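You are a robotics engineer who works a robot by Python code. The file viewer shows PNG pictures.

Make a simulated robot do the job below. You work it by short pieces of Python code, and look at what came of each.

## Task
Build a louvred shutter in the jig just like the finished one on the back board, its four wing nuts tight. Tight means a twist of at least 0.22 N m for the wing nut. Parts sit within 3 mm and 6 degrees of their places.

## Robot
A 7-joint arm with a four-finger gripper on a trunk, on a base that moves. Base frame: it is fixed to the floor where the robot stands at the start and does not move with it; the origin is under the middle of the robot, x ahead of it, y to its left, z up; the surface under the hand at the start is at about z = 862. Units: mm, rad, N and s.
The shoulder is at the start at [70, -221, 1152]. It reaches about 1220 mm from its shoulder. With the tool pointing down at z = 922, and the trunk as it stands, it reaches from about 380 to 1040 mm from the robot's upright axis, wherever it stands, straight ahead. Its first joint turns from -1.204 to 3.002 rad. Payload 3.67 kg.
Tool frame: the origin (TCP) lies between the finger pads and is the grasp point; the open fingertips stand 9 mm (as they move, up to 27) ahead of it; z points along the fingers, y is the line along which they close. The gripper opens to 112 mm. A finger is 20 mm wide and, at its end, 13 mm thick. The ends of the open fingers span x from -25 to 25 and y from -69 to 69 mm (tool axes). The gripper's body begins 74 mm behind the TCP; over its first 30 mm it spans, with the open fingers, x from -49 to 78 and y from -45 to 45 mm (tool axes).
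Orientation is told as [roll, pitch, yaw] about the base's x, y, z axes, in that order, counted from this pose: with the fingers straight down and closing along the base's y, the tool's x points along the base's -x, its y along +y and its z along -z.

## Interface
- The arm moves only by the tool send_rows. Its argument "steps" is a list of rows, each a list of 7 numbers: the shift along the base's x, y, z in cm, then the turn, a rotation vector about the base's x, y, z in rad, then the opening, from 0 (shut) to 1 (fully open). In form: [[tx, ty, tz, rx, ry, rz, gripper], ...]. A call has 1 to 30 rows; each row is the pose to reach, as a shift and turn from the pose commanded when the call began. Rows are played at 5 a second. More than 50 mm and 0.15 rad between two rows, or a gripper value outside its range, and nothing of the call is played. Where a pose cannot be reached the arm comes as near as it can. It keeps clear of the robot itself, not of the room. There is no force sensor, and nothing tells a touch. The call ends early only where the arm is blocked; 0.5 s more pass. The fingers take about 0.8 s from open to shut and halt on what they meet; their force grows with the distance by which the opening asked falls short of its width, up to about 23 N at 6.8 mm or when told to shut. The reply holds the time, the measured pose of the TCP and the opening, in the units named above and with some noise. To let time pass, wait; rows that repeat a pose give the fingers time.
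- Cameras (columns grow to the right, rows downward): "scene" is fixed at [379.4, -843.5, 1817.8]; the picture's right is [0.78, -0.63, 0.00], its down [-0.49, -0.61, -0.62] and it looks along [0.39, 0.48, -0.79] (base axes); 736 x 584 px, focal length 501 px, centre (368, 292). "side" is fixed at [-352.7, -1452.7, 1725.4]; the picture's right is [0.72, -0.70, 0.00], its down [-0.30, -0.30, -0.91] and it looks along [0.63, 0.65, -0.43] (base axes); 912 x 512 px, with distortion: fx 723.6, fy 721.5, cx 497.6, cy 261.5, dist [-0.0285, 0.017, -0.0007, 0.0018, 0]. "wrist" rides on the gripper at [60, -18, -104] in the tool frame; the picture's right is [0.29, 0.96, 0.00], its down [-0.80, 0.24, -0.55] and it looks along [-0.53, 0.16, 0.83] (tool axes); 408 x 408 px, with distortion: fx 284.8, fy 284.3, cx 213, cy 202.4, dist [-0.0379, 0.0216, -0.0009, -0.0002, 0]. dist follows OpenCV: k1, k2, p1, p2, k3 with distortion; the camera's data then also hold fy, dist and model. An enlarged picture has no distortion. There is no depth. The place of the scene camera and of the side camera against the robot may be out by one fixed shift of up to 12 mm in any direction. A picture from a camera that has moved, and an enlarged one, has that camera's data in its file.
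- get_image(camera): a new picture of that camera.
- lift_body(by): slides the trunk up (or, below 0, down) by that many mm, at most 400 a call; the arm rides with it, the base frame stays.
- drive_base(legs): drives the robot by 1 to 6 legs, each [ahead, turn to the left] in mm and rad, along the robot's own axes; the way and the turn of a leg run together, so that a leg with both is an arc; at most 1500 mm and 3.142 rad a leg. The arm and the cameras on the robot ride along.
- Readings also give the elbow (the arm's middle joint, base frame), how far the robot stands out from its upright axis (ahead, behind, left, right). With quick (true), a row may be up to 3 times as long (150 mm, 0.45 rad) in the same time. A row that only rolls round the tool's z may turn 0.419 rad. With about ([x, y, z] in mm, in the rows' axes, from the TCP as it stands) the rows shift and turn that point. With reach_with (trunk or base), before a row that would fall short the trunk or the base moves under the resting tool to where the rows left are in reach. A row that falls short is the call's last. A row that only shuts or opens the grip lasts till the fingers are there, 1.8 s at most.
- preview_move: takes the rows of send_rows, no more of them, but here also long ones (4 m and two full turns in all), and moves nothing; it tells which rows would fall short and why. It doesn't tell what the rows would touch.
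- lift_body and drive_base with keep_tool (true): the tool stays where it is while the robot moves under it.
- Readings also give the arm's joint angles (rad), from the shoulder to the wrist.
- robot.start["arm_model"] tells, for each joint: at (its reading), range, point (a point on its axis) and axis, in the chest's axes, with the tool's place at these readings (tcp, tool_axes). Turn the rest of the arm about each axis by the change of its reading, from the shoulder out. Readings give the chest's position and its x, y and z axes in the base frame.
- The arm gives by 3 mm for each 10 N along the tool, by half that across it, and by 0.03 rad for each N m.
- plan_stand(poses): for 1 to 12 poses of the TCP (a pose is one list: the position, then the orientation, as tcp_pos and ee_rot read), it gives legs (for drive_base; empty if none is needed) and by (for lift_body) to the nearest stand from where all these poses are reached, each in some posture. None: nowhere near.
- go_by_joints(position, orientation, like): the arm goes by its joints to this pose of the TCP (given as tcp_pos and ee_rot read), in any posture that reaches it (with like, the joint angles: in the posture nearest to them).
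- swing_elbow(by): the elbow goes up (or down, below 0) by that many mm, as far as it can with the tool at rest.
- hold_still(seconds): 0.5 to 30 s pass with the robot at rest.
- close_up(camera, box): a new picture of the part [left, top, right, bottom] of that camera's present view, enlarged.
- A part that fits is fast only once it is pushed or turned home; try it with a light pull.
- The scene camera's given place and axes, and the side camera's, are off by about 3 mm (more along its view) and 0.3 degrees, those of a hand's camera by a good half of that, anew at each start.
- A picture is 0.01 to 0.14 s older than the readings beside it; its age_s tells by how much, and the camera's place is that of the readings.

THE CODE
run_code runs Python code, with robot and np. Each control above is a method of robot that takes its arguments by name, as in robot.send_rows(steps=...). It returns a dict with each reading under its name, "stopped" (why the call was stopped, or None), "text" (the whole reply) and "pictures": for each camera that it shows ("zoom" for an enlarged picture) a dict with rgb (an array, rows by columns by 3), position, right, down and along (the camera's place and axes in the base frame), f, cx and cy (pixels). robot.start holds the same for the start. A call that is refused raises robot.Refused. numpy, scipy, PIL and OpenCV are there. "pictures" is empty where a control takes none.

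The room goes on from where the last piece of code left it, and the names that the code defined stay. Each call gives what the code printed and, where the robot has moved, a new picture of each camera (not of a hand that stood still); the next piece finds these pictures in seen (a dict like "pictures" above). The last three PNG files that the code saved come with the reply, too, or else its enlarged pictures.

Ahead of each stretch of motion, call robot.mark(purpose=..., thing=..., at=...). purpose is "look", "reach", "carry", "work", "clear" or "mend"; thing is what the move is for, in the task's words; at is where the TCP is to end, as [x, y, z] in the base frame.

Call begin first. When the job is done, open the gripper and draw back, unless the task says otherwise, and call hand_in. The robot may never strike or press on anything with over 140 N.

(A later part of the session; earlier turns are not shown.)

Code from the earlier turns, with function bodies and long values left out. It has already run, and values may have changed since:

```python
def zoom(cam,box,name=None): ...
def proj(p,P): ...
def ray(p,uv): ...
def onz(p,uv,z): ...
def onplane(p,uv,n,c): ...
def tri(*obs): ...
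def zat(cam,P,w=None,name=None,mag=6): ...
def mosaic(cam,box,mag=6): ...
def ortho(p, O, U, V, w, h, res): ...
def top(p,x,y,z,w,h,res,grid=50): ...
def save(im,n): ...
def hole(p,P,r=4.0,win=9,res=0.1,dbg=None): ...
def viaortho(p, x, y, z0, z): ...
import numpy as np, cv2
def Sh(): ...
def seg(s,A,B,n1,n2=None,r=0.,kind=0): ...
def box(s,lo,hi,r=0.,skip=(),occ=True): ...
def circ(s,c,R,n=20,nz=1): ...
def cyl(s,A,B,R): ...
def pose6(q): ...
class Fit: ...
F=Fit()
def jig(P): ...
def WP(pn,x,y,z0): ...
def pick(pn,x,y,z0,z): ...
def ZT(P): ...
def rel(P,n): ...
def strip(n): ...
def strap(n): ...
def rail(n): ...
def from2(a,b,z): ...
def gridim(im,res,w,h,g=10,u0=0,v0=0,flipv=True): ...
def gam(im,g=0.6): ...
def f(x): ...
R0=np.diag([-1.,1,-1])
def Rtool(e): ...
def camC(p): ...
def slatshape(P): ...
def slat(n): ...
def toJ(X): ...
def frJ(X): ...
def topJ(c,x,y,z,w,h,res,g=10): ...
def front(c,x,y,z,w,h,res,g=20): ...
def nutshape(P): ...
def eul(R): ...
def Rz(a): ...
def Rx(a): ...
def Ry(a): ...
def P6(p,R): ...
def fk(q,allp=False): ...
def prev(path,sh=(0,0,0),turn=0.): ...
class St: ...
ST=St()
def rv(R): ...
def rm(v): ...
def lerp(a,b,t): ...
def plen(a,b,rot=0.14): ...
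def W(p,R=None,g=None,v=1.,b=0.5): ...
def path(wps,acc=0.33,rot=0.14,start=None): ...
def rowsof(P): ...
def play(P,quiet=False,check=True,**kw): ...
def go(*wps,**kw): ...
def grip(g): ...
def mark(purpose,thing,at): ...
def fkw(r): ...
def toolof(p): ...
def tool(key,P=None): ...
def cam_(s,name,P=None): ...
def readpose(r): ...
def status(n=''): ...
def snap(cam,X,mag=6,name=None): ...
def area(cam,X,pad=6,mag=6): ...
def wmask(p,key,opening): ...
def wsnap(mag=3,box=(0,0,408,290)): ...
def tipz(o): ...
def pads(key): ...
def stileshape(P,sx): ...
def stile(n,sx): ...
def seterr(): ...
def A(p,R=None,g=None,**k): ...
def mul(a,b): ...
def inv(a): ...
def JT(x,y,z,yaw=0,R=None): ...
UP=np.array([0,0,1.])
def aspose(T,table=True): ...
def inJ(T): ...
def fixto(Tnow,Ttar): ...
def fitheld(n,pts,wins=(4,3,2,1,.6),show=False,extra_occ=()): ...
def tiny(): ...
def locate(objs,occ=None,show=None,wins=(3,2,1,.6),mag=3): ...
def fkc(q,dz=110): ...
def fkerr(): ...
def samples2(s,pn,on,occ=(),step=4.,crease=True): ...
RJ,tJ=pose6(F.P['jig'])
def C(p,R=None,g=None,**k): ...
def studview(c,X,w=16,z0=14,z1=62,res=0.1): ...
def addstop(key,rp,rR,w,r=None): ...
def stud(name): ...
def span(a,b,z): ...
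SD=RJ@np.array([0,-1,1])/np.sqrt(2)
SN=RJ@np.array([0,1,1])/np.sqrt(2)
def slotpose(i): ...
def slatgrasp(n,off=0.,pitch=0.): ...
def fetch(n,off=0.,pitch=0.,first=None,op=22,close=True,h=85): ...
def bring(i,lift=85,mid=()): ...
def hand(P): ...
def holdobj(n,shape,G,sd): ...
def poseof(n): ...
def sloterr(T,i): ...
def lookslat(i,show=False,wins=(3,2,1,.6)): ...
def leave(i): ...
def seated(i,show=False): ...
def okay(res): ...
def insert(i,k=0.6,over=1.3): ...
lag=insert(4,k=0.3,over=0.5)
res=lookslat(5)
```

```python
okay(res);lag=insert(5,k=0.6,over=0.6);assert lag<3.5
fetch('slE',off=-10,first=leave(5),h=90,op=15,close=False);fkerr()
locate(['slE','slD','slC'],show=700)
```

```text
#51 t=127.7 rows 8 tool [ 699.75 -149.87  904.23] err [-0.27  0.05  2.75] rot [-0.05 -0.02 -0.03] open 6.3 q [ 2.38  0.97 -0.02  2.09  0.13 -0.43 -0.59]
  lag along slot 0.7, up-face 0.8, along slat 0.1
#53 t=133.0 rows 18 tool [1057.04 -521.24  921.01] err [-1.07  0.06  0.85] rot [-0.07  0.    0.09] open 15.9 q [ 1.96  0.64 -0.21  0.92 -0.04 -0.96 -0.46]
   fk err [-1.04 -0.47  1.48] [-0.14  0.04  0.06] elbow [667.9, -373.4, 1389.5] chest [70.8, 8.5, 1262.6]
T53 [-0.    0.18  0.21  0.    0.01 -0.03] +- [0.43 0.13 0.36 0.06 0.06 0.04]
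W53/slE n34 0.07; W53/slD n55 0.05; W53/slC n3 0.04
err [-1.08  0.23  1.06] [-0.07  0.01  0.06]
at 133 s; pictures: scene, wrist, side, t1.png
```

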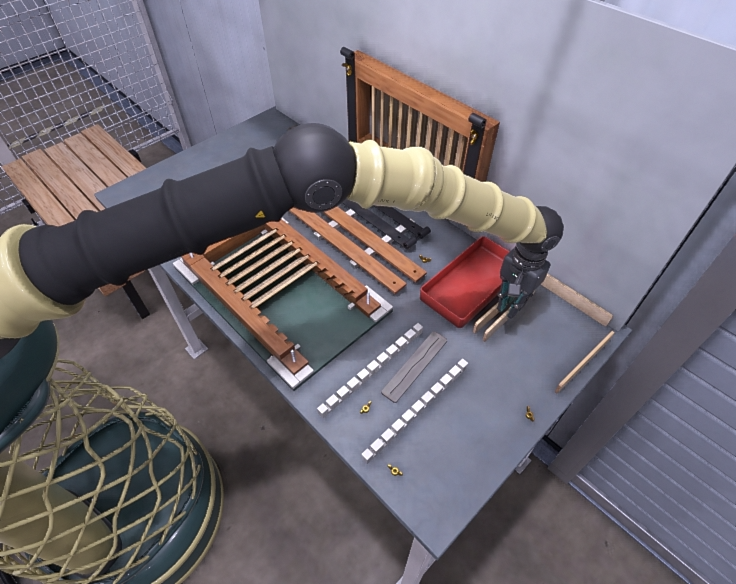

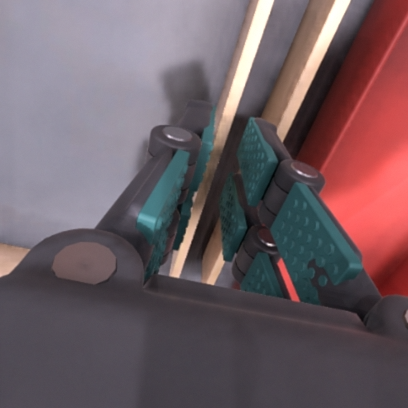

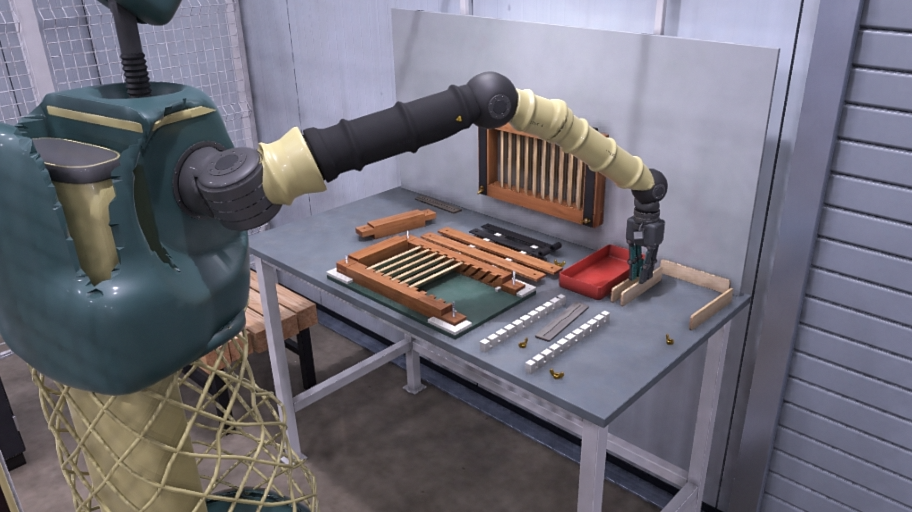

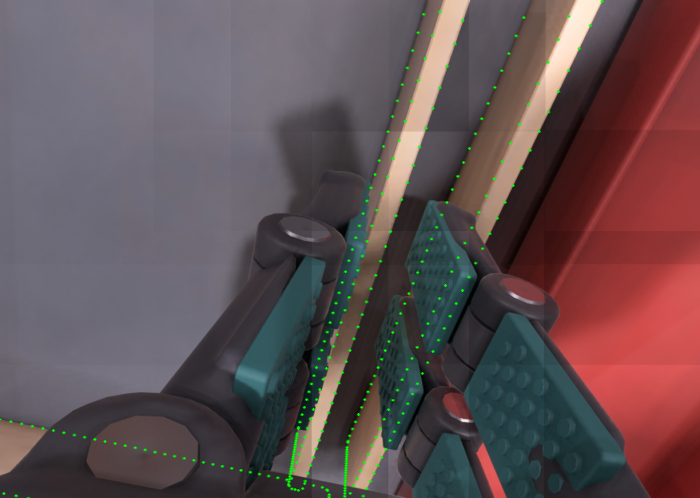

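```python
P=path([W(ST.cp+[0.7,-0.8,-20],v=.12)]);P.append((P[-1][0],P[-1][1],0));play(P)
F.objs['_g']=None;ST.G=mul(inv((ST.Rg,ST.pg)),rel(F.P,'slE'))
bring(6,lift=100)
res=lookslat(6)
```

```text
#54 t=134.7 rows 6 tool [1058.74 -521.37  902.2 ] err [-0.08  0.72  2.04] rot [-0.    0.14  0.1 ] open 6.2 q [ 1.92  0.64 -0.19  0.89 -0.03 -0.96 -0.46]
#55 t=138.8 rows 18 tool [ 696.66 -217.92  940.68] err [0.55 0.61 3.05] rot [-0.25  0.02 -0.14] open 6.2 q [ 2.61  0.99 -0.24  2.08  0.09 -0.55 -0.6 ]
slot 6: along slat 0.26 | near end: up-face 1.55, out 52.30 | far end: 1.10, 52.53 | twist -0.25
T55 [ 0.19 -0.78  0.2   0.12 -0.03 -0.03] +- [0.18 0.26 0.2  0.03 0.04 0.04]
dH [ 0.01 -1.26 -0.28  0.12 -0.69 -0.07] +- [0.12 0.79 0.8  0.38 0.17 0.1 ]
D55_95/H n83 0.11
stF n1 0.52; stN n81 0.07; rL n119 0.07; L3 n28 0.74; L4 n39 0.29; L5 n24 0.11; jig n3 0.13; H n24 0.38
err [ 0.75 -0.18  3.25] [-0.14 -0.01 -0.17]
slot 6: along slat -0.83 | near end: up-face 1.32, out 52.45 | far end: 0.67, 53.24 | twist -0.82
at 139 s; pictures: scene, wrist, side, t1.png
```

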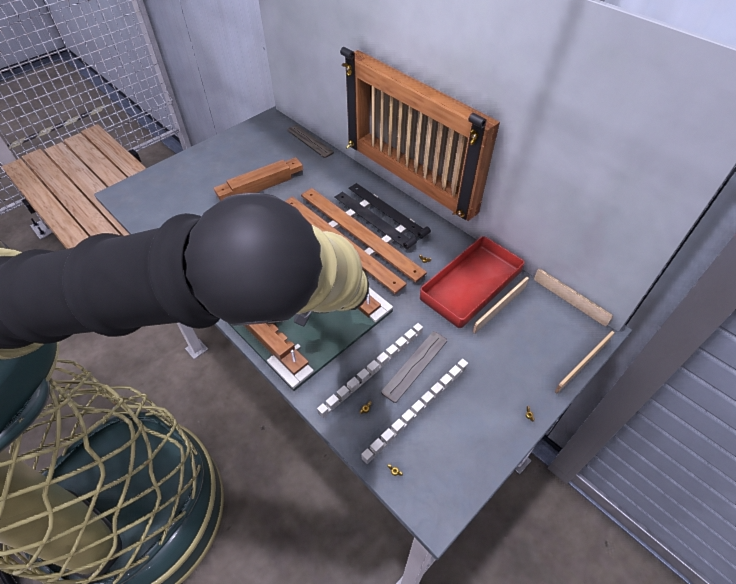

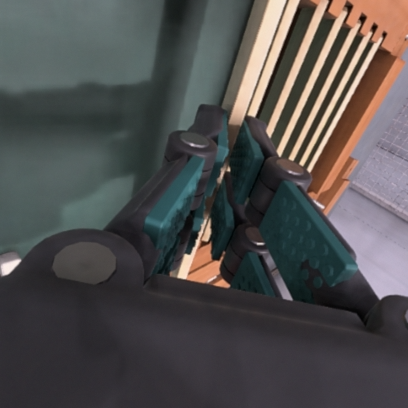

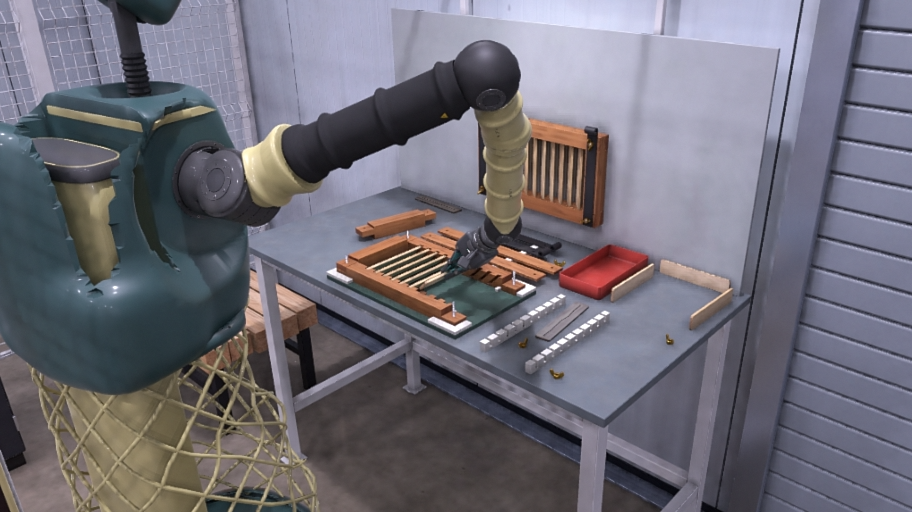

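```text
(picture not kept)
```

```python
E0=np.array([0.1,-0.2,1.8])
okay(res);lag=insert(6,k=0.8,over=0.5);assert lag<3.5
fetch('slD',off=-10,first=leave(6),h=90,op=20)
seated(4);seated(5);seated(6)
bring(7,lift=100)
res=lookslat(7)
```

```text
#56 t=140.7 rows 8 tool [ 694.49 -182.91  902.86] err [ 0.88 -1.35  3.63] rot [ 0.02 -0.02 -0.16] open 6.2 q [ 2.44  1.01 -0.1   2.08  0.09 -0.46 -0.6 ]
  lag along slot 1.1, up-face -0.6, along slat 0.0
#58 t=146.2 rows 20 tool [1057.57 -494.33  899.98] err [ 0.1  -0.24  0.32] rot [ 0.1   0.13 -0.03] open 6.0 q [ 1.94  0.61 -0.19  0.94 -0.03 -0.93 -0.41]
[('S58_98', 113, 0.09), ('D58_99', 105, 0.08)]
slot 4: along slat 0.00 | near end: up-face 1.14, out 0.89 | far end: 0.90, 1.14 | twist 1.26
[('S58_100', 115, 0.08), ('D58_101', 106, 0.08)]
slot 5: along slat 0.05 | near end: up-face 0.90, out 1.03 | far end: 0.65, 1.25 | twist 0.90
[('S58_102', 116, 0.06), ('D58_103', 105, 0.07)]
slot 6: along slat -0.16 | near end: up-face 0.93, out 0.97 | far end: 0.77, 1.56 | twist 1.02
#59 t=150.0 rows 17 tool [ 697.49 -251.12  939.05] err [-1.58 -0.31  1.92] rot [-0.1   0.07  0.21] open 6.0 q [ 2.65  1.01 -0.31  2.05  0.06 -0.62 -0.62]
slot 7: along slat -2.02 | near end: up-face -0.61, out 52.36 | far end: -0.29, 51.69 | twist -0.09
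T59 [ 0.51  0.21  0.19  0.05 -0.   -0.01] +- [0.18 0.34 0.25 0.03 0.04 0.04]
dH [ 0.02 -0.37 -0.37 -0.01 -0.53 -0.04] +- [0.12 0.83 0.81 0.39 0.16 0.1 ]
D59_104/H n84 0.08
stN n91 0.10; rL n89 0.26; L4 n38 0.16; L5 n48 0.18; L6 n26 0.12; jig n5 0.19; H n24 0.13
err [-1.07 -0.1   2.12] [-0.04  0.06  0.2 ]
slot 7: along slat -1.85 | near end: up-face -0.27, out 52.02 | far end: -0.09, 51.34 | twist -0.56
at 150 s; pictures: scene, wrist, side, t1.png
```

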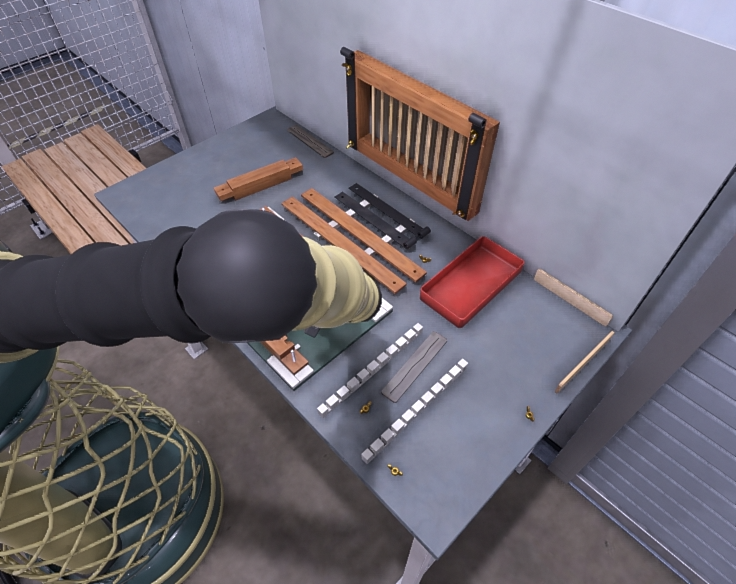

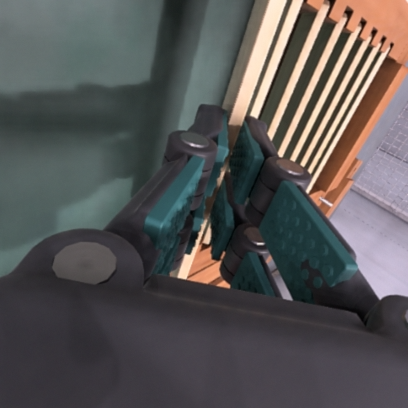

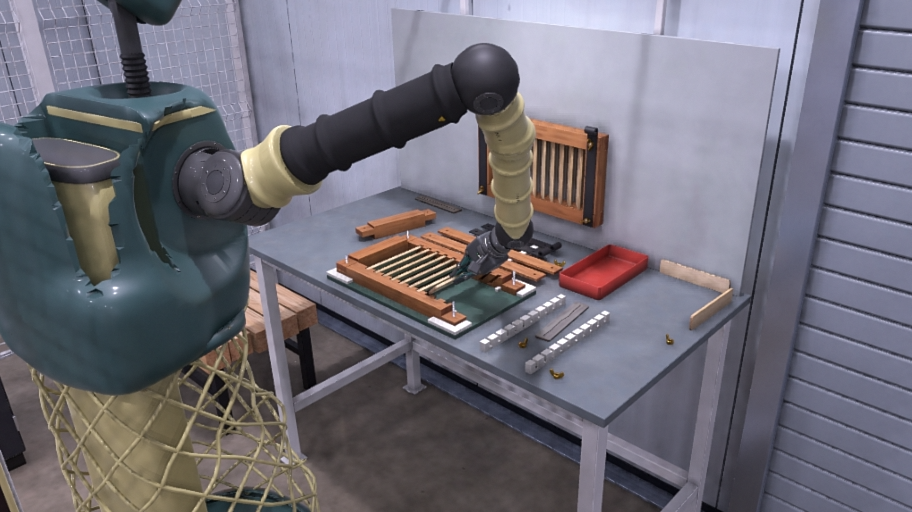

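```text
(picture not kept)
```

```python
okay(res);lag=insert(7,k=0.9,over=0.5);assert lag<3.5
fetch('slA',off=-30,pitch=12,first=leave(7),h=80);fkerr()
bring(8,lift=90)
res=lookslat(8,show=True)
```

```text
#60 t=152.4 rows 8 tool [ 697.74 -213.52  902.81] err [0.15 0.4  2.6 ] rot [0.09 0.06 0.23] open 6.0 q [ 2.49  1.03 -0.16  2.05  0.06 -0.53 -0.61]
  lag along slot 0.1, up-face 0.6, along slat 1.3
#62 t=158.9 rows 23 tool [1054.76 -710.4   900.95] err [-0.56  0.8   1.85] rot [ 0.17  0.41 -0.12] open 6.1 q [ 1.91  0.87 -0.13  0.73 -0.02 -0.88 -0.62]
   fk err [-0.64 -0.13  2.57] [ 0.19  0.4  -0.12] elbow [625.7, -476.4, 1337.7] chest [77.5, -14.5, 1263.6]
#63 t=163.9 rows 20 tool [ 676.52 -281.8   941.01] err [-0.05  2.76  4.29] rot [-0.06 -0.13 -0.23] open 6.1 q [ 2.73  0.92 -0.54  2.15  0.65 -0.52 -1.23]
slot 8: along slat 0.19 | near end: up-face 3.37, out 51.40 | far end: 3.12, 52.23 | twist -0.07
T63 [ 0.63  0.29 -0.67  0.02  0.03  0.02] +- [0.13 0.2  0.16 0.02 0.04 0.03]
dH [ 0.07 -0.43 -0.72  0.11 -0.17  0.04] +- [0.13 0.42 0.78 0.41 0.2  0.1 ]
D63_107/H n55 0.19
stF n46 0.39; stN n47 0.13; rL n170 0.37; L5 n39 0.17; L6 n46 0.17; L7 n13 0.36; jig n18 0.23; H n29 0.15
err [0.58 3.05 3.62] [-0.04 -0.1  -0.21]
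slot 8: along slat 0.38 | near end: up-face 2.95, out 49.90 | far end: 2.83, 50.99 | twist -0.22
at 164 s; pictures: scene, wrist, side, t1.png, t2.png
```

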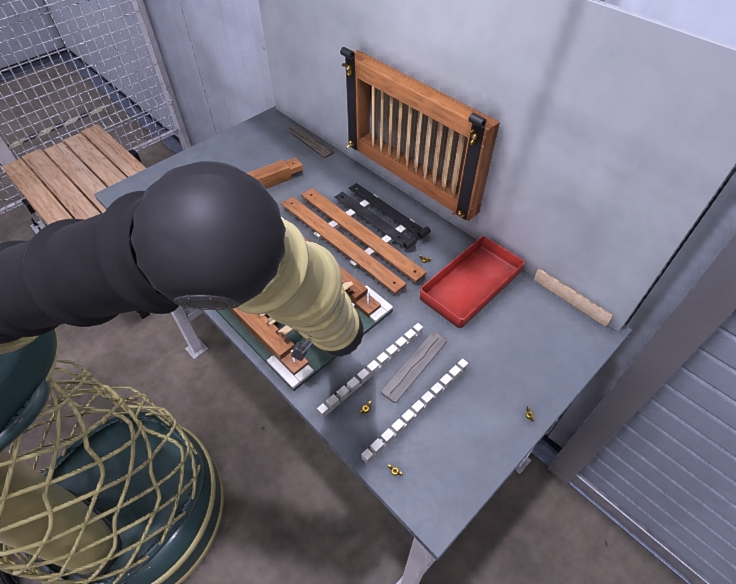

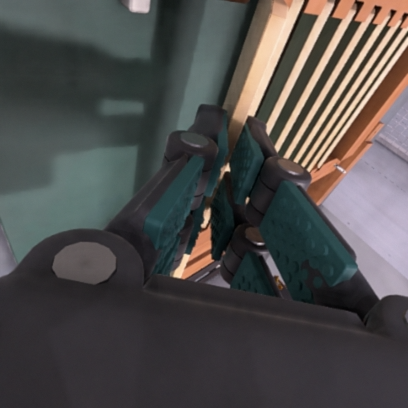

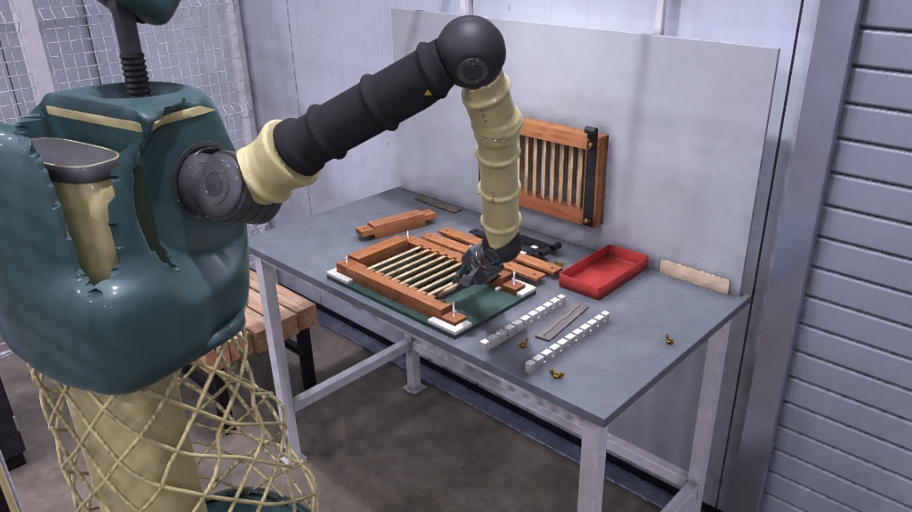

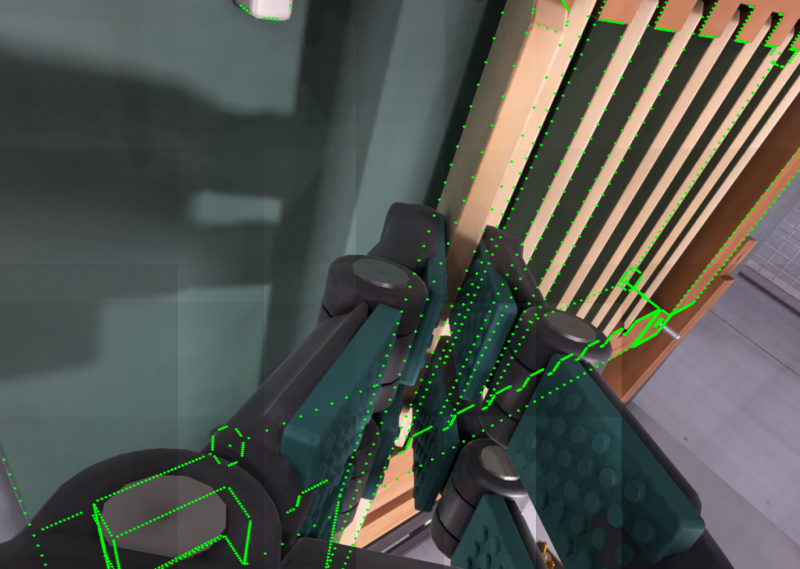

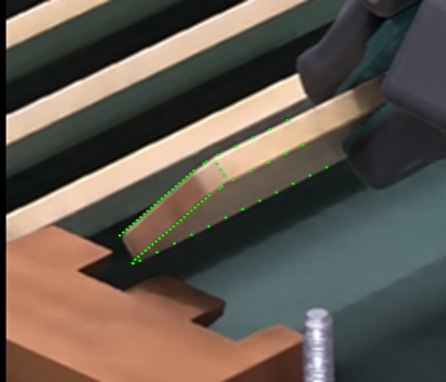

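```python
R,t=mul(inv(slotpose(8)),ST.H);out=t[2];c=ST.cp-SN*2.2-RJ[:,0]*0.3;e0=tool(ST.key)[1]-ST.cp;ST.G=mul(inv(tool(ST.key)),ST.H)
go(W(c-SD*1.5,v=.04,b=.3),W(c-SD*14+SN*0.3,v=.08),W(c-SD*(out-4)+SN*0.6,v=.25),W(c-SD*(out+0.3)+SN*0.6,v=.08))
e=ST.p-ST.cp-e0;print('  lag along slot %.1f, up-face %.1f, along slat %.1f'%(e@SD,e@SN,e@RJ[:,0]))
res=lookslat(8)
sc=snap('scene',rel(F.P,'slC')[1]);dc=snap('side',rel(F.P,'slC')[1])
F.prior['slC']=(F.P['slC'].copy(),[5,5,.3,3,0.01,3])
F.solve([(sc,'slC'),(dc,'slC')],[('slC',[0,1,2,3,5])],wins=(1.5,1,.7));print(inJ(rel(F.P,'slC')))
# finger profile, from the first side picture
c=F.cam('D0');R,t=tool('0')
im=gridim(gam(ortho(c,t+R@[25,-55,-25],R[:,1],R[:,2],60,90,0.15),0.5),0.15,60,90,5,-55,-25,False)
im2=gridim(gam(ortho(c,t+R@[25,55,-25],R[:,1],R[:,2],60,90,0.15),0.5),0.15,60,90,5,55,-25,False)
save(np.hstack([im,im2]),'t1.png')
```

```text
#64 t=166.0 rows 9 tool [ 673.25 -247.16  903.02] err [-0.05  2.81  3.31] rot [ 0.19  0.18 -0.07] open 6.1 q [ 2.62  0.99 -0.41  2.16  0.67 -0.41 -1.27]
  lag along slot -0.1, up-face -0.4, along slat -0.7
slot 8: along slat -0.68 | near end: up-face 1.32, out -0.64 | far end: 0.92, -0.49 | twist 0.04
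T64 [ 0.32 -0.55 -0.35  0.05  0.03 -0.  ] +- [0.09 0.2  0.13 0.03 0.04 0.03]
dH [-0.05  0.    0.25 -0.07 -0.2  -0.07] +- [0.13 1.19 1.01 0.48 0.27 0.13]
D64_110/H n7 0.13
stF n34 0.34; stN n64 0.07; rL n116 0.18; L5 n34 0.30; L6 n25 0.37; L7 n21 0.54; jig n9 0.18; H n16 0.08
err [0.27 2.26 2.96] [ 0.25  0.21 -0.07]
slot 8: along slat -0.42 | near end: up-face 0.91, out -0.09 | far end: 0.18, -0.23 | twist -0.10
slC [1213.72 -582.74    0.29    4.98    0.     -1.06] +- [0.15 0.1  0.11 0.05 0.17]
S64_113/slC n154 0.10; D64_114/slC n148 0.09
[ 474.67 -513.03  -11.79    0.09   -0.     -1.06]
at 166 s; pictures: scene, wrist, side, t1.png
```

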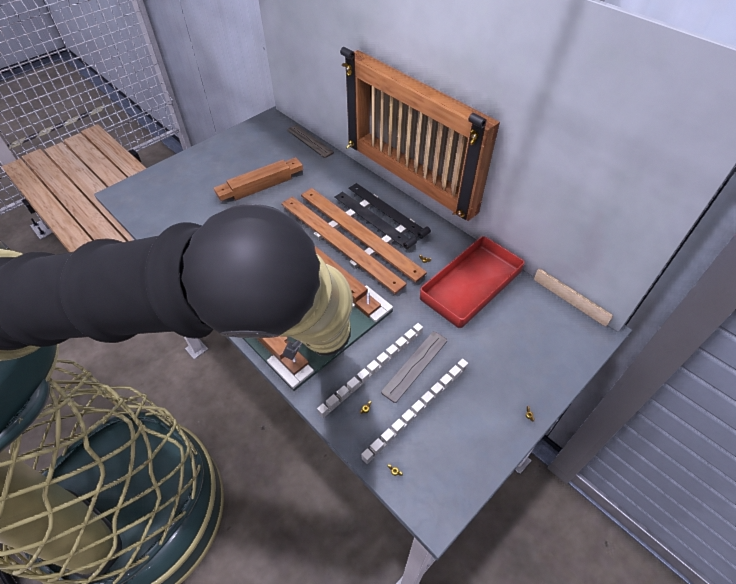

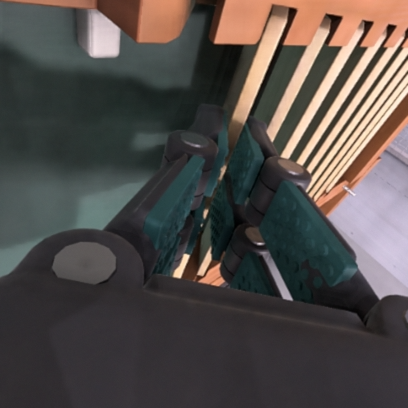

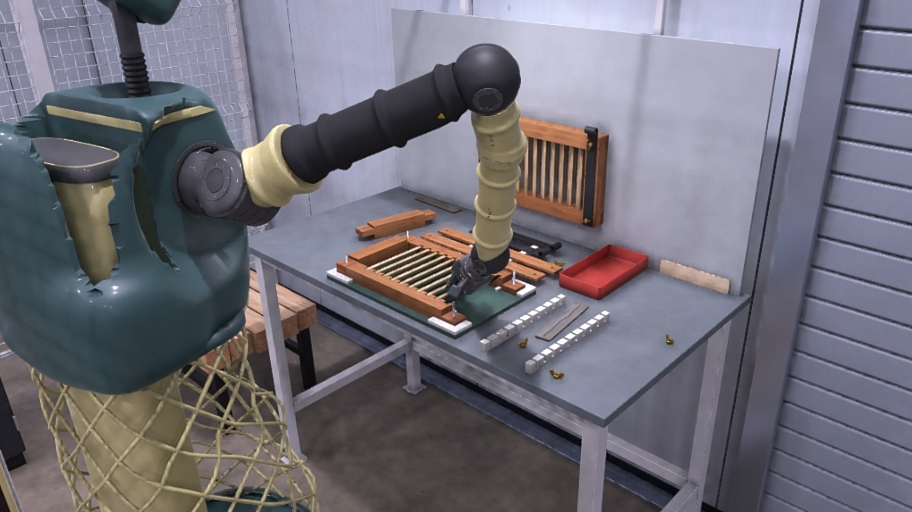

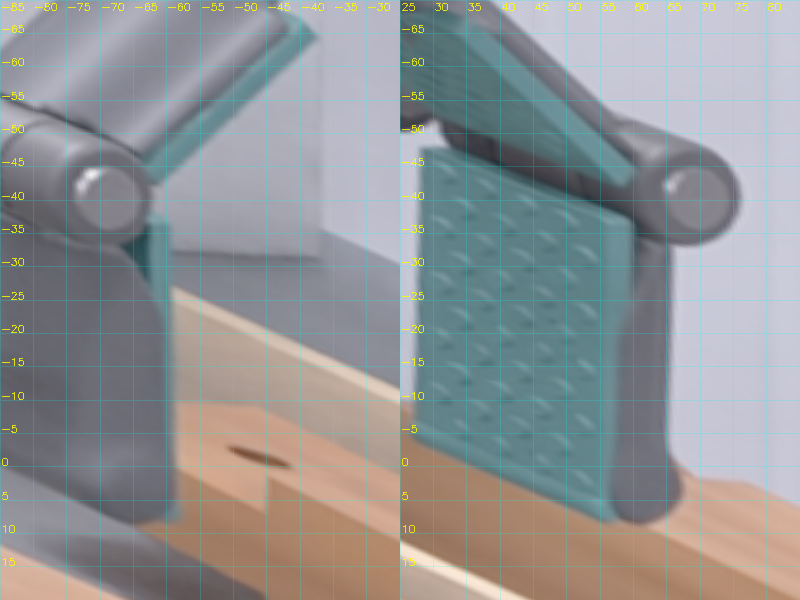

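```python
def cpose(Nc,tau,o,Y=-513.0):
    """tool pose with the lower finger's inner tip corner at Nc=(X in the jig frame, height over the table)"""
    R=RJ@Ry(-tau)@Rz(-90)@R0;p=frJ([Nc[0],Y,Nc[1]-F.P['jigdim'][12]])+R[:,1]*o/2-R[:,2]*tipz(o);return p,R
def farc(Fc,tau,o):
    m=np.array([np.cos(np.radians(tau)),np.sin(np.radians(tau))]);return cpose(np.array(Fc)-o*m,tau,o)
def corners(o=None):
    o=o or ST.open;R,t=tool(ST.key);out=[]
    for k in(-1,1):
        for x in(-25,25): out.append(toJ(t+R@[x,k*o/2,tipz(o)])+[0,0,F.P['jigdim'][12]])
    print('lower corners',out[0],out[1],'upper corners',out[2],out[3]);return out
first=leave(8)
p,R=farc((470,46),68,18)
mark('reach','slat',p)
go(*first,C(p-R[:,2]*90+UP*45,R,18,b=.7),C(p-R[:,2]*18+UP*4,R,v=.4),C(p,R,v=.07));fkerr()
wn=wsnap(3)
F.solve([(wn,'slC')],['T'+ST.key],wins=(3,2,1,.6),step=2);seterr();corners()
dc=snap('side',ST.p+ST.R[:,2]*10);sc=snap('scene',ST.p+ST.R[:,2]*10)
F.P['g'+ST.key]=np.array([ST.open,tipz(ST.open)]);F.objs['pad']=pads(ST.key)
save(F.draw(wn,['slC'],maxw=700,boxp=(0,0,1224,870)),'t1.png');save(F.draw(dc,['slC','pad'],scale=1.5,pad=60),'t2.png');save(F.draw(sc,['slC','pad'],scale=1.5,pad=60,maxw=800),'t3.png')
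```

```text
#66 t=172.6 rows 24 tool [1180.29 -584.89  898.72] err [-0.67  0.43  2.51] rot [0.06 0.1  0.14] open 17.4 q [ 1.78  0.95  0.24  0.97  1.89 -0.45 -1.06]
   fk err [-0.13  1.81  4.18] [0.07 0.02 0.17] elbow [614.3, -497.0, 1295.3] chest [73.3, 0.1, 1265.9]
T66 [ 0.56  0.05 -0.21  0.02  0.   -0.01] +- [0.44 0.6  0.14 0.05 0.06 0.06]
W66/slC n78 0.19
err [-0.11  0.48  2.3 ] [0.08 0.1  0.13]
lower corners [ 463.21 -537.23   30.02] [ 463.09 -487.23   30.1 ] upper corners [ 469.76 -537.24   46.14] [ 469.64 -487.24   46.23]
at 173 s; pictures: scene, wrist, side, t1.png, t2.png, t3.png
```

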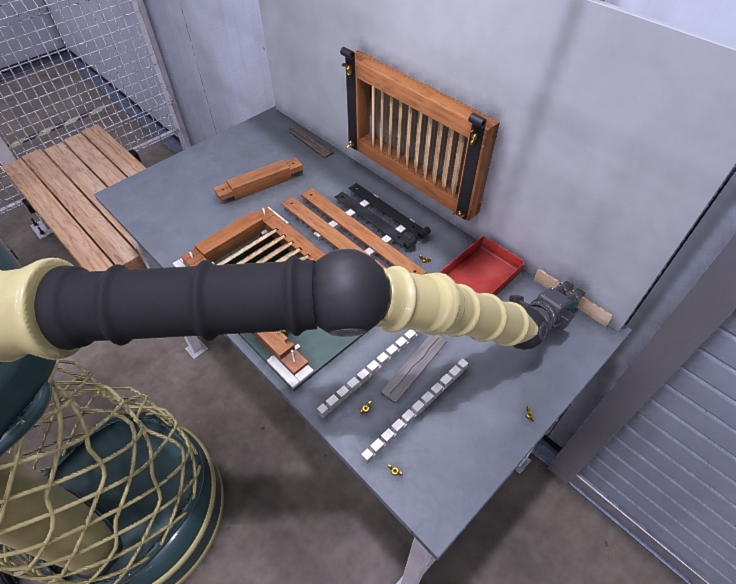

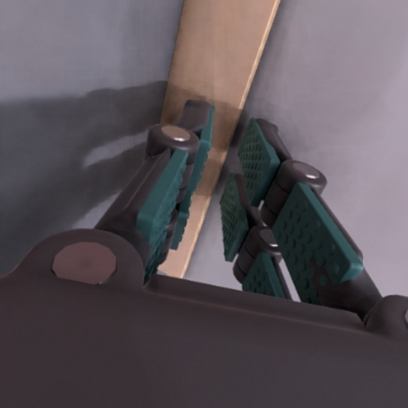

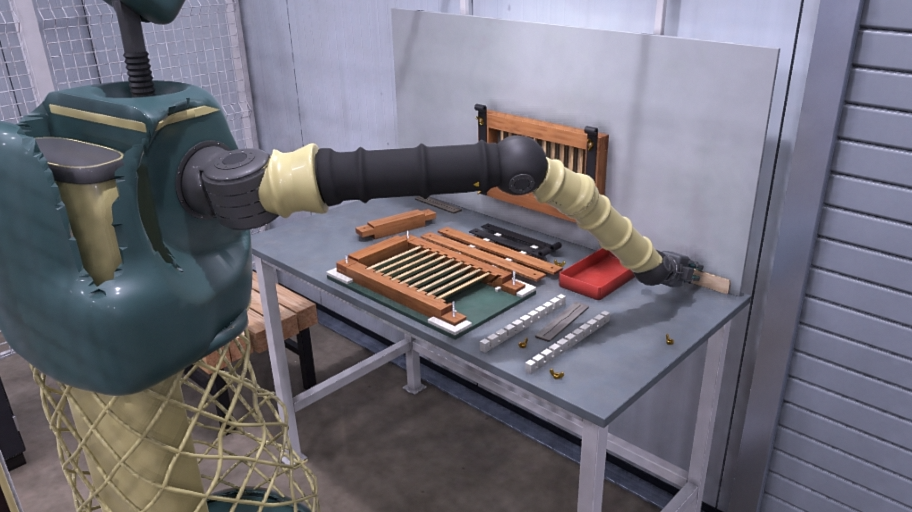

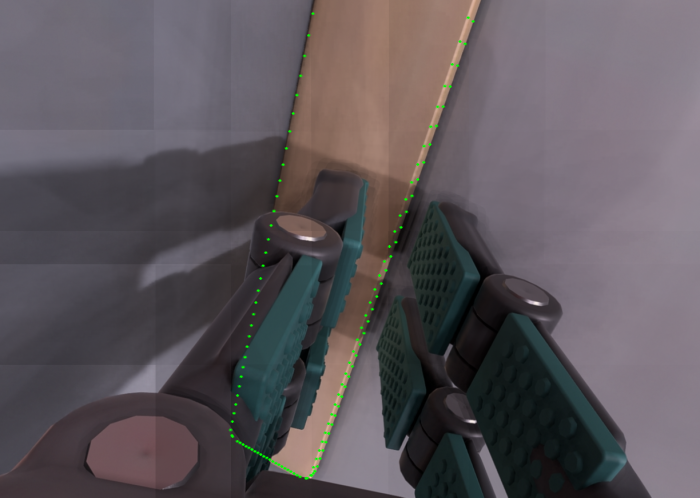

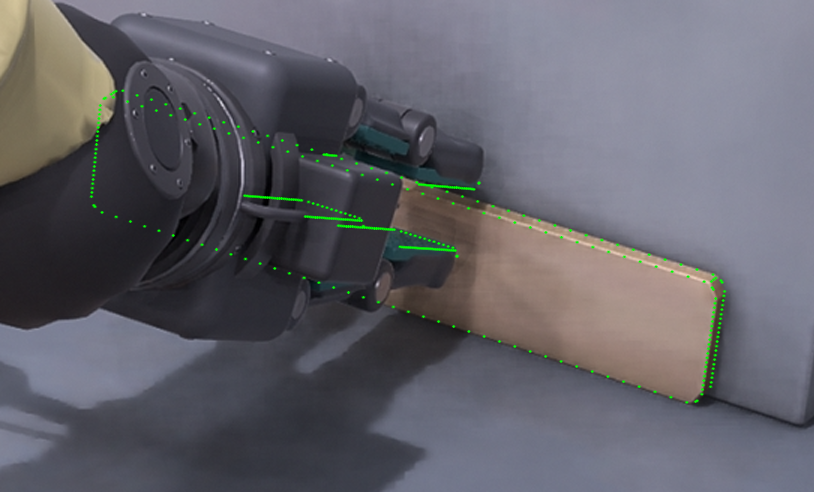

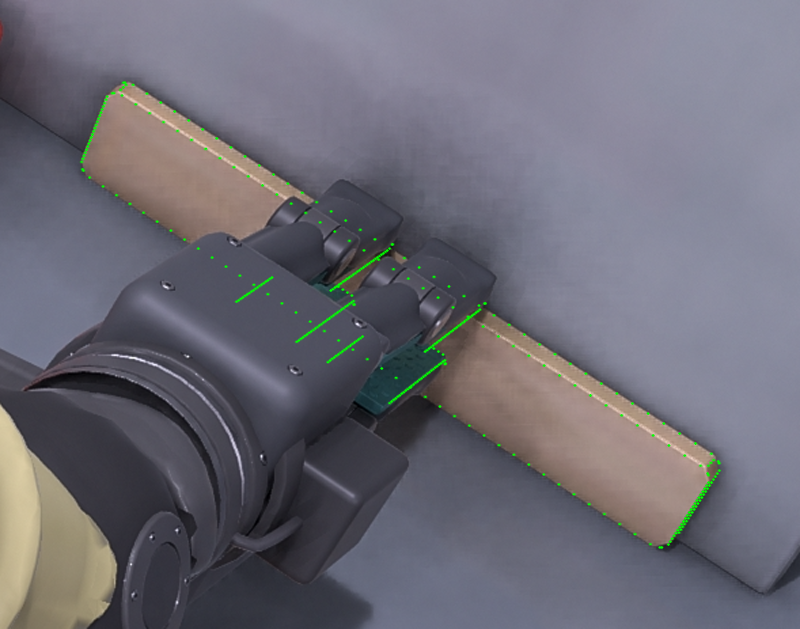

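```python
XJ=RJ[:,0];c=ST.cp.copy()
mark('work','slat',ST.p-XJ*8-UP*8.5)
P=path([W(c+XJ*4.2-UP*4,v=.05,b=.4),W(c+XJ*4.2-UP*8.4,v=.035)]);
P+=path([W(c-XJ*7.8-UP*8.6,v=.05)],start=P[-1])
play(P);fkerr();corners()
dc=snap('side',ST.p+ST.R[:,2]*10);sc=snap('scene',ST.p+ST.R[:,2]*10)
save(F.pics[dc]['rgb'],'t1.png');save(F.pics[sc]['rgb'],'t2.png')
```

```text
#67 t=175.3 rows 12 tool [1174.01 -585.43  890.4 ] err [0.82 0.55 2.79] rot [ 0.18 -0.2   0.01] open 17.7 q [ 1.74  0.95  0.25  0.94  1.88 -0.47 -1.03]
   fk err [ 0.5  -0.3   1.81] [ 0.16 -0.2   0.02] elbow [614.3, -497.4, 1283.4] chest [69.9, 8.8, 1263.3]
lower corners [ 456.35 -537.26   21.86] [ 456.34 -487.26   22.  ] upper corners [ 462.92 -537.3    38.29] [ 462.91 -487.3    38.43]
at 175 s; pictures: scene, wrist, side, t1.png, t2.png
```

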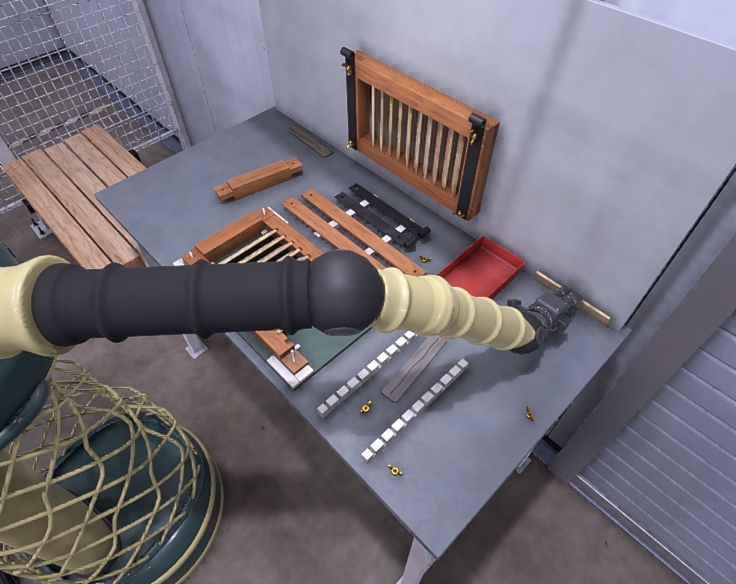

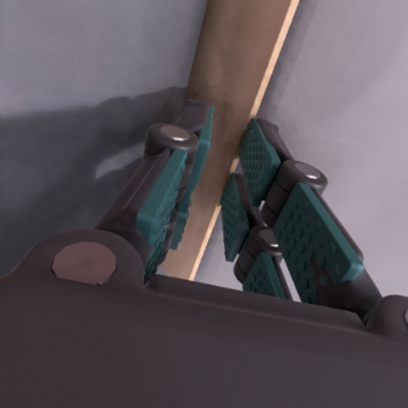

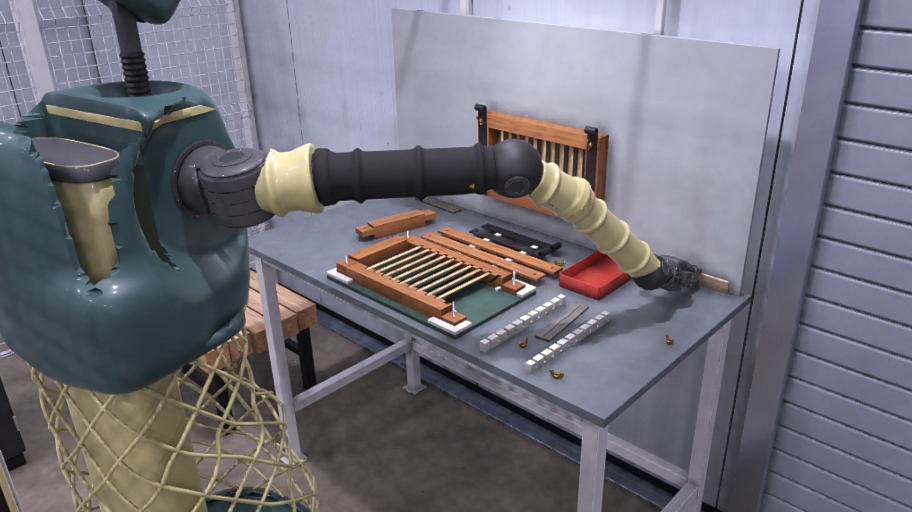

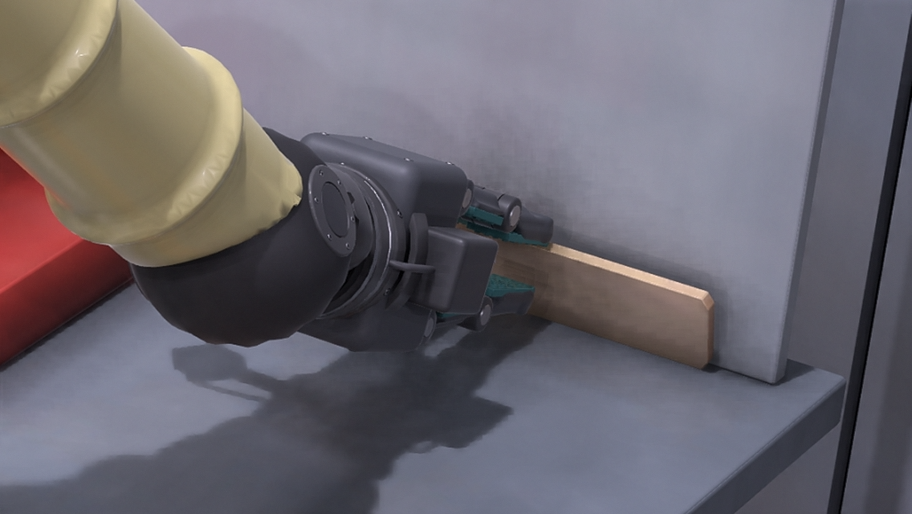

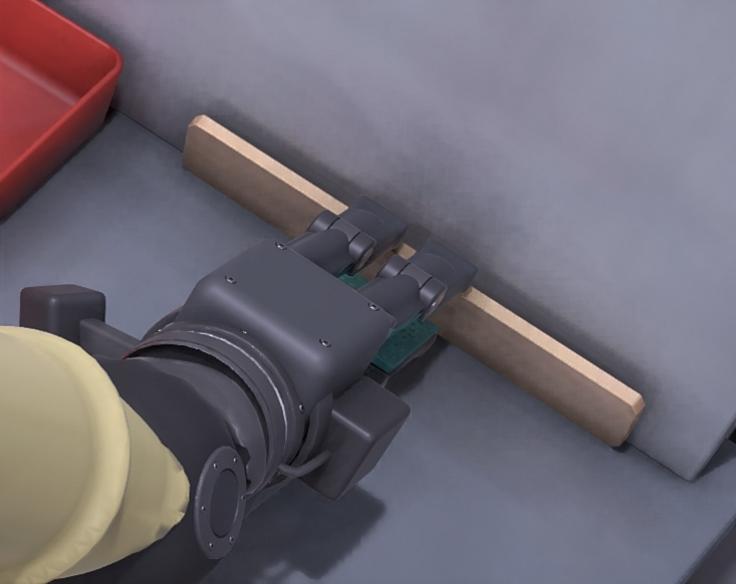

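```python
def fitC(lam,prior=True):
    sc=snap('scene',ST.p+ST.R[:,2]*10);dc=snap('side',ST.p+ST.R[:,2]*10)
    R=RJ@Ry(-lam);F.P['slC']=aspose((R,frJ([471.7,-513,-F.P['jigdim'][12]])+R@[3,0,0]));F.prior['slC']=(F.P['slC'].copy(),[3,3,1,2,0.3,10])
    F.solve([(sc,'slC'),(dc,'slC')],['slC'],wins=(4,3,2,1,.6),occ=['hand'],step=2.5);print(inJ(rel(F.P,'slC')))
    save(np.vstack([cv2.resize(F.draw(k,['slC'],occ=['hand'],scale=1.2,pad=40,maxw=600),(600,380)) for k in(sc,dc)]),'t1.png')
fitC(14)
go(W(ST.cp+UP*3.5-XJ*1.5,v=.03));corners()
```

```text
slC [1213.67 -583.3     0.99    5.17    0.2   -15.5 ] +- [0.24 0.11 0.23 0.09 0.14 0.2 ]
S67_121/slC n125 0.08; D67_122/slC n81 0.16
[ 474.57 -513.58  -11.1     0.27    0.2   -15.5 ]
#68 t=177.4 rows 4 tool [1171.87 -585.96  893.96] err [0.17 0.16 2.85] rot [0.18 0.04 0.08] open 17.0 q [ 1.81  0.97  0.24  1.02  1.94 -0.44 -1.14]
lower corners [ 454.22 -537.57   25.65] [ 454.15 -487.57   25.81] upper corners [ 460.59 -537.61   41.41] [ 460.52 -487.61   41.57]
at 177 s; pictures: scene, wrist, side, t1.png
```

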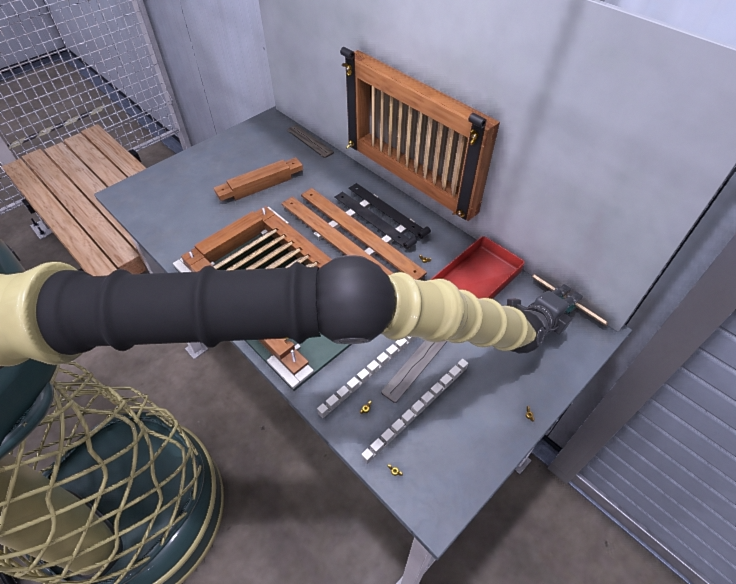

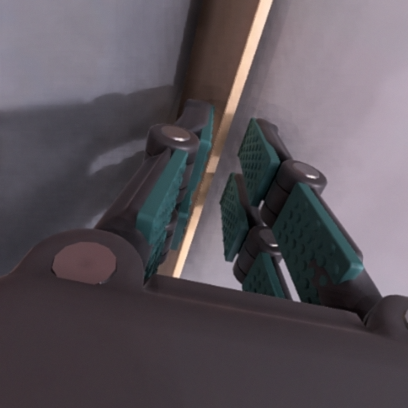

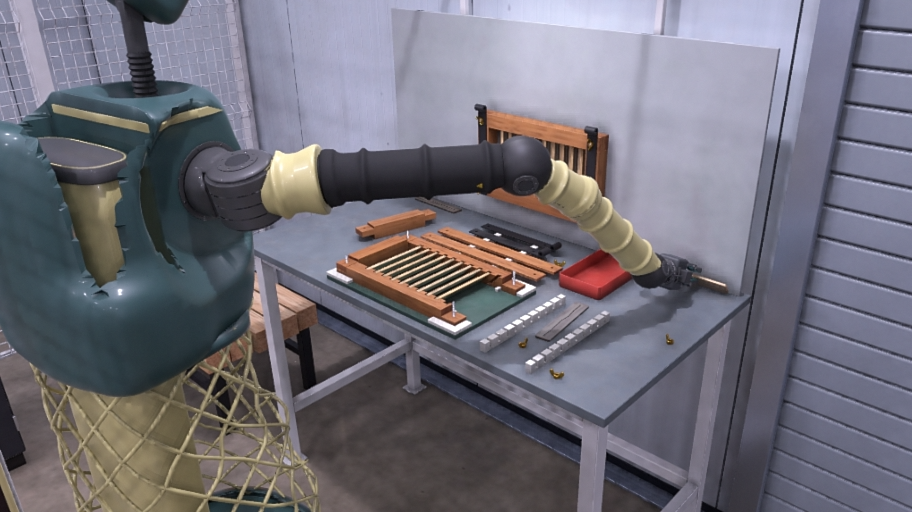

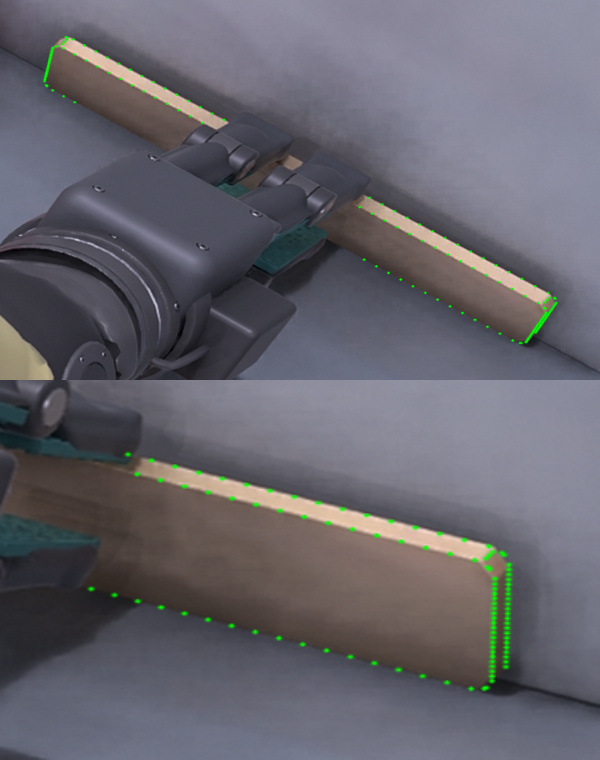

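```python
_path=path
def path(wps,**k):
    P=_path(wps,**k);g=(k.get('start') or (0,0,ST.g))[2];fin=P[-1][2];out=[]
    for p,R,x in P:   # change the opening only in steps of 4 mm or more
        if abs(x-g)>=4 and abs(fin-x)>=4: g=x
        elif abs(x-fin)<1e-6: g=fin
        out.append((p,R,g))
    return out
fitC(34)
Rs,ts=rel(F.P,'slC');base=toJ(ts+Rs@[-3,0,0]);print('foot',base)
e=np.array([0.3,0.3,2.7]);lam=42.;Nc=np.array([base[0]+0.5-27*np.sin(np.radians(lam)),27*np.cos(np.radians(lam))])
N0=np.array([454.2,25.7]);P=[]
for s in(0.08,0.25,0.5,0.75,0.92,1):
    p,R=cpose(N0+(Nc-N0)*s,68+(lam-68)*s,17.3);P.append((p-e,R,18))
for o,g in((13,13),(9,9),(6,4.5)):
    p,R=cpose(Nc,lam,o);P.append((p-e,R,g))
P.append((P[-1][0],P[-1][1],0))
mark('reach','slat',p)
play(P);corners()
fitC(42)
```

```text
slC [1214.34 -582.54    1.74    4.9     0.04  -35.71] +- [0.24 0.16 0.24 0.05 0.2  0.15]
S68_123/slC n86 0.07; D68_124/slC n80 0.10
[ 475.31 -512.88  -10.34    0.      0.04  -35.71]
foot [ 472.87 -512.88  -12.09]
#69 t=181.1 rows 10 tool [1177.69 -588.02  891.46] err [-1.53 -2.07  2.63] rot [ 0.14 -0.07  0.02] open 6.0 q [ 1.76  0.67 -0.31  0.78  1.17 -0.53  0.2 ]
lower corners [ 453.32 -540.15   19.96] [ 453.3  -490.15   20.08] upper corners [ 457.77 -540.16   23.98] [ 457.76 -490.16   24.1 ]
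slC [1214.62 -582.94    2.08    4.77    0.01  -41.84] +- [0.45 0.23 0.28 0.17 0.2  0.3 ]
S69_125/slC n20 0.04; D69_126/slC n78 0.11
[ 475.55 -513.29  -10.01   -0.12    0.01  -41.84]
at 181 s; pictures: scene, wrist, side, t1.png
```

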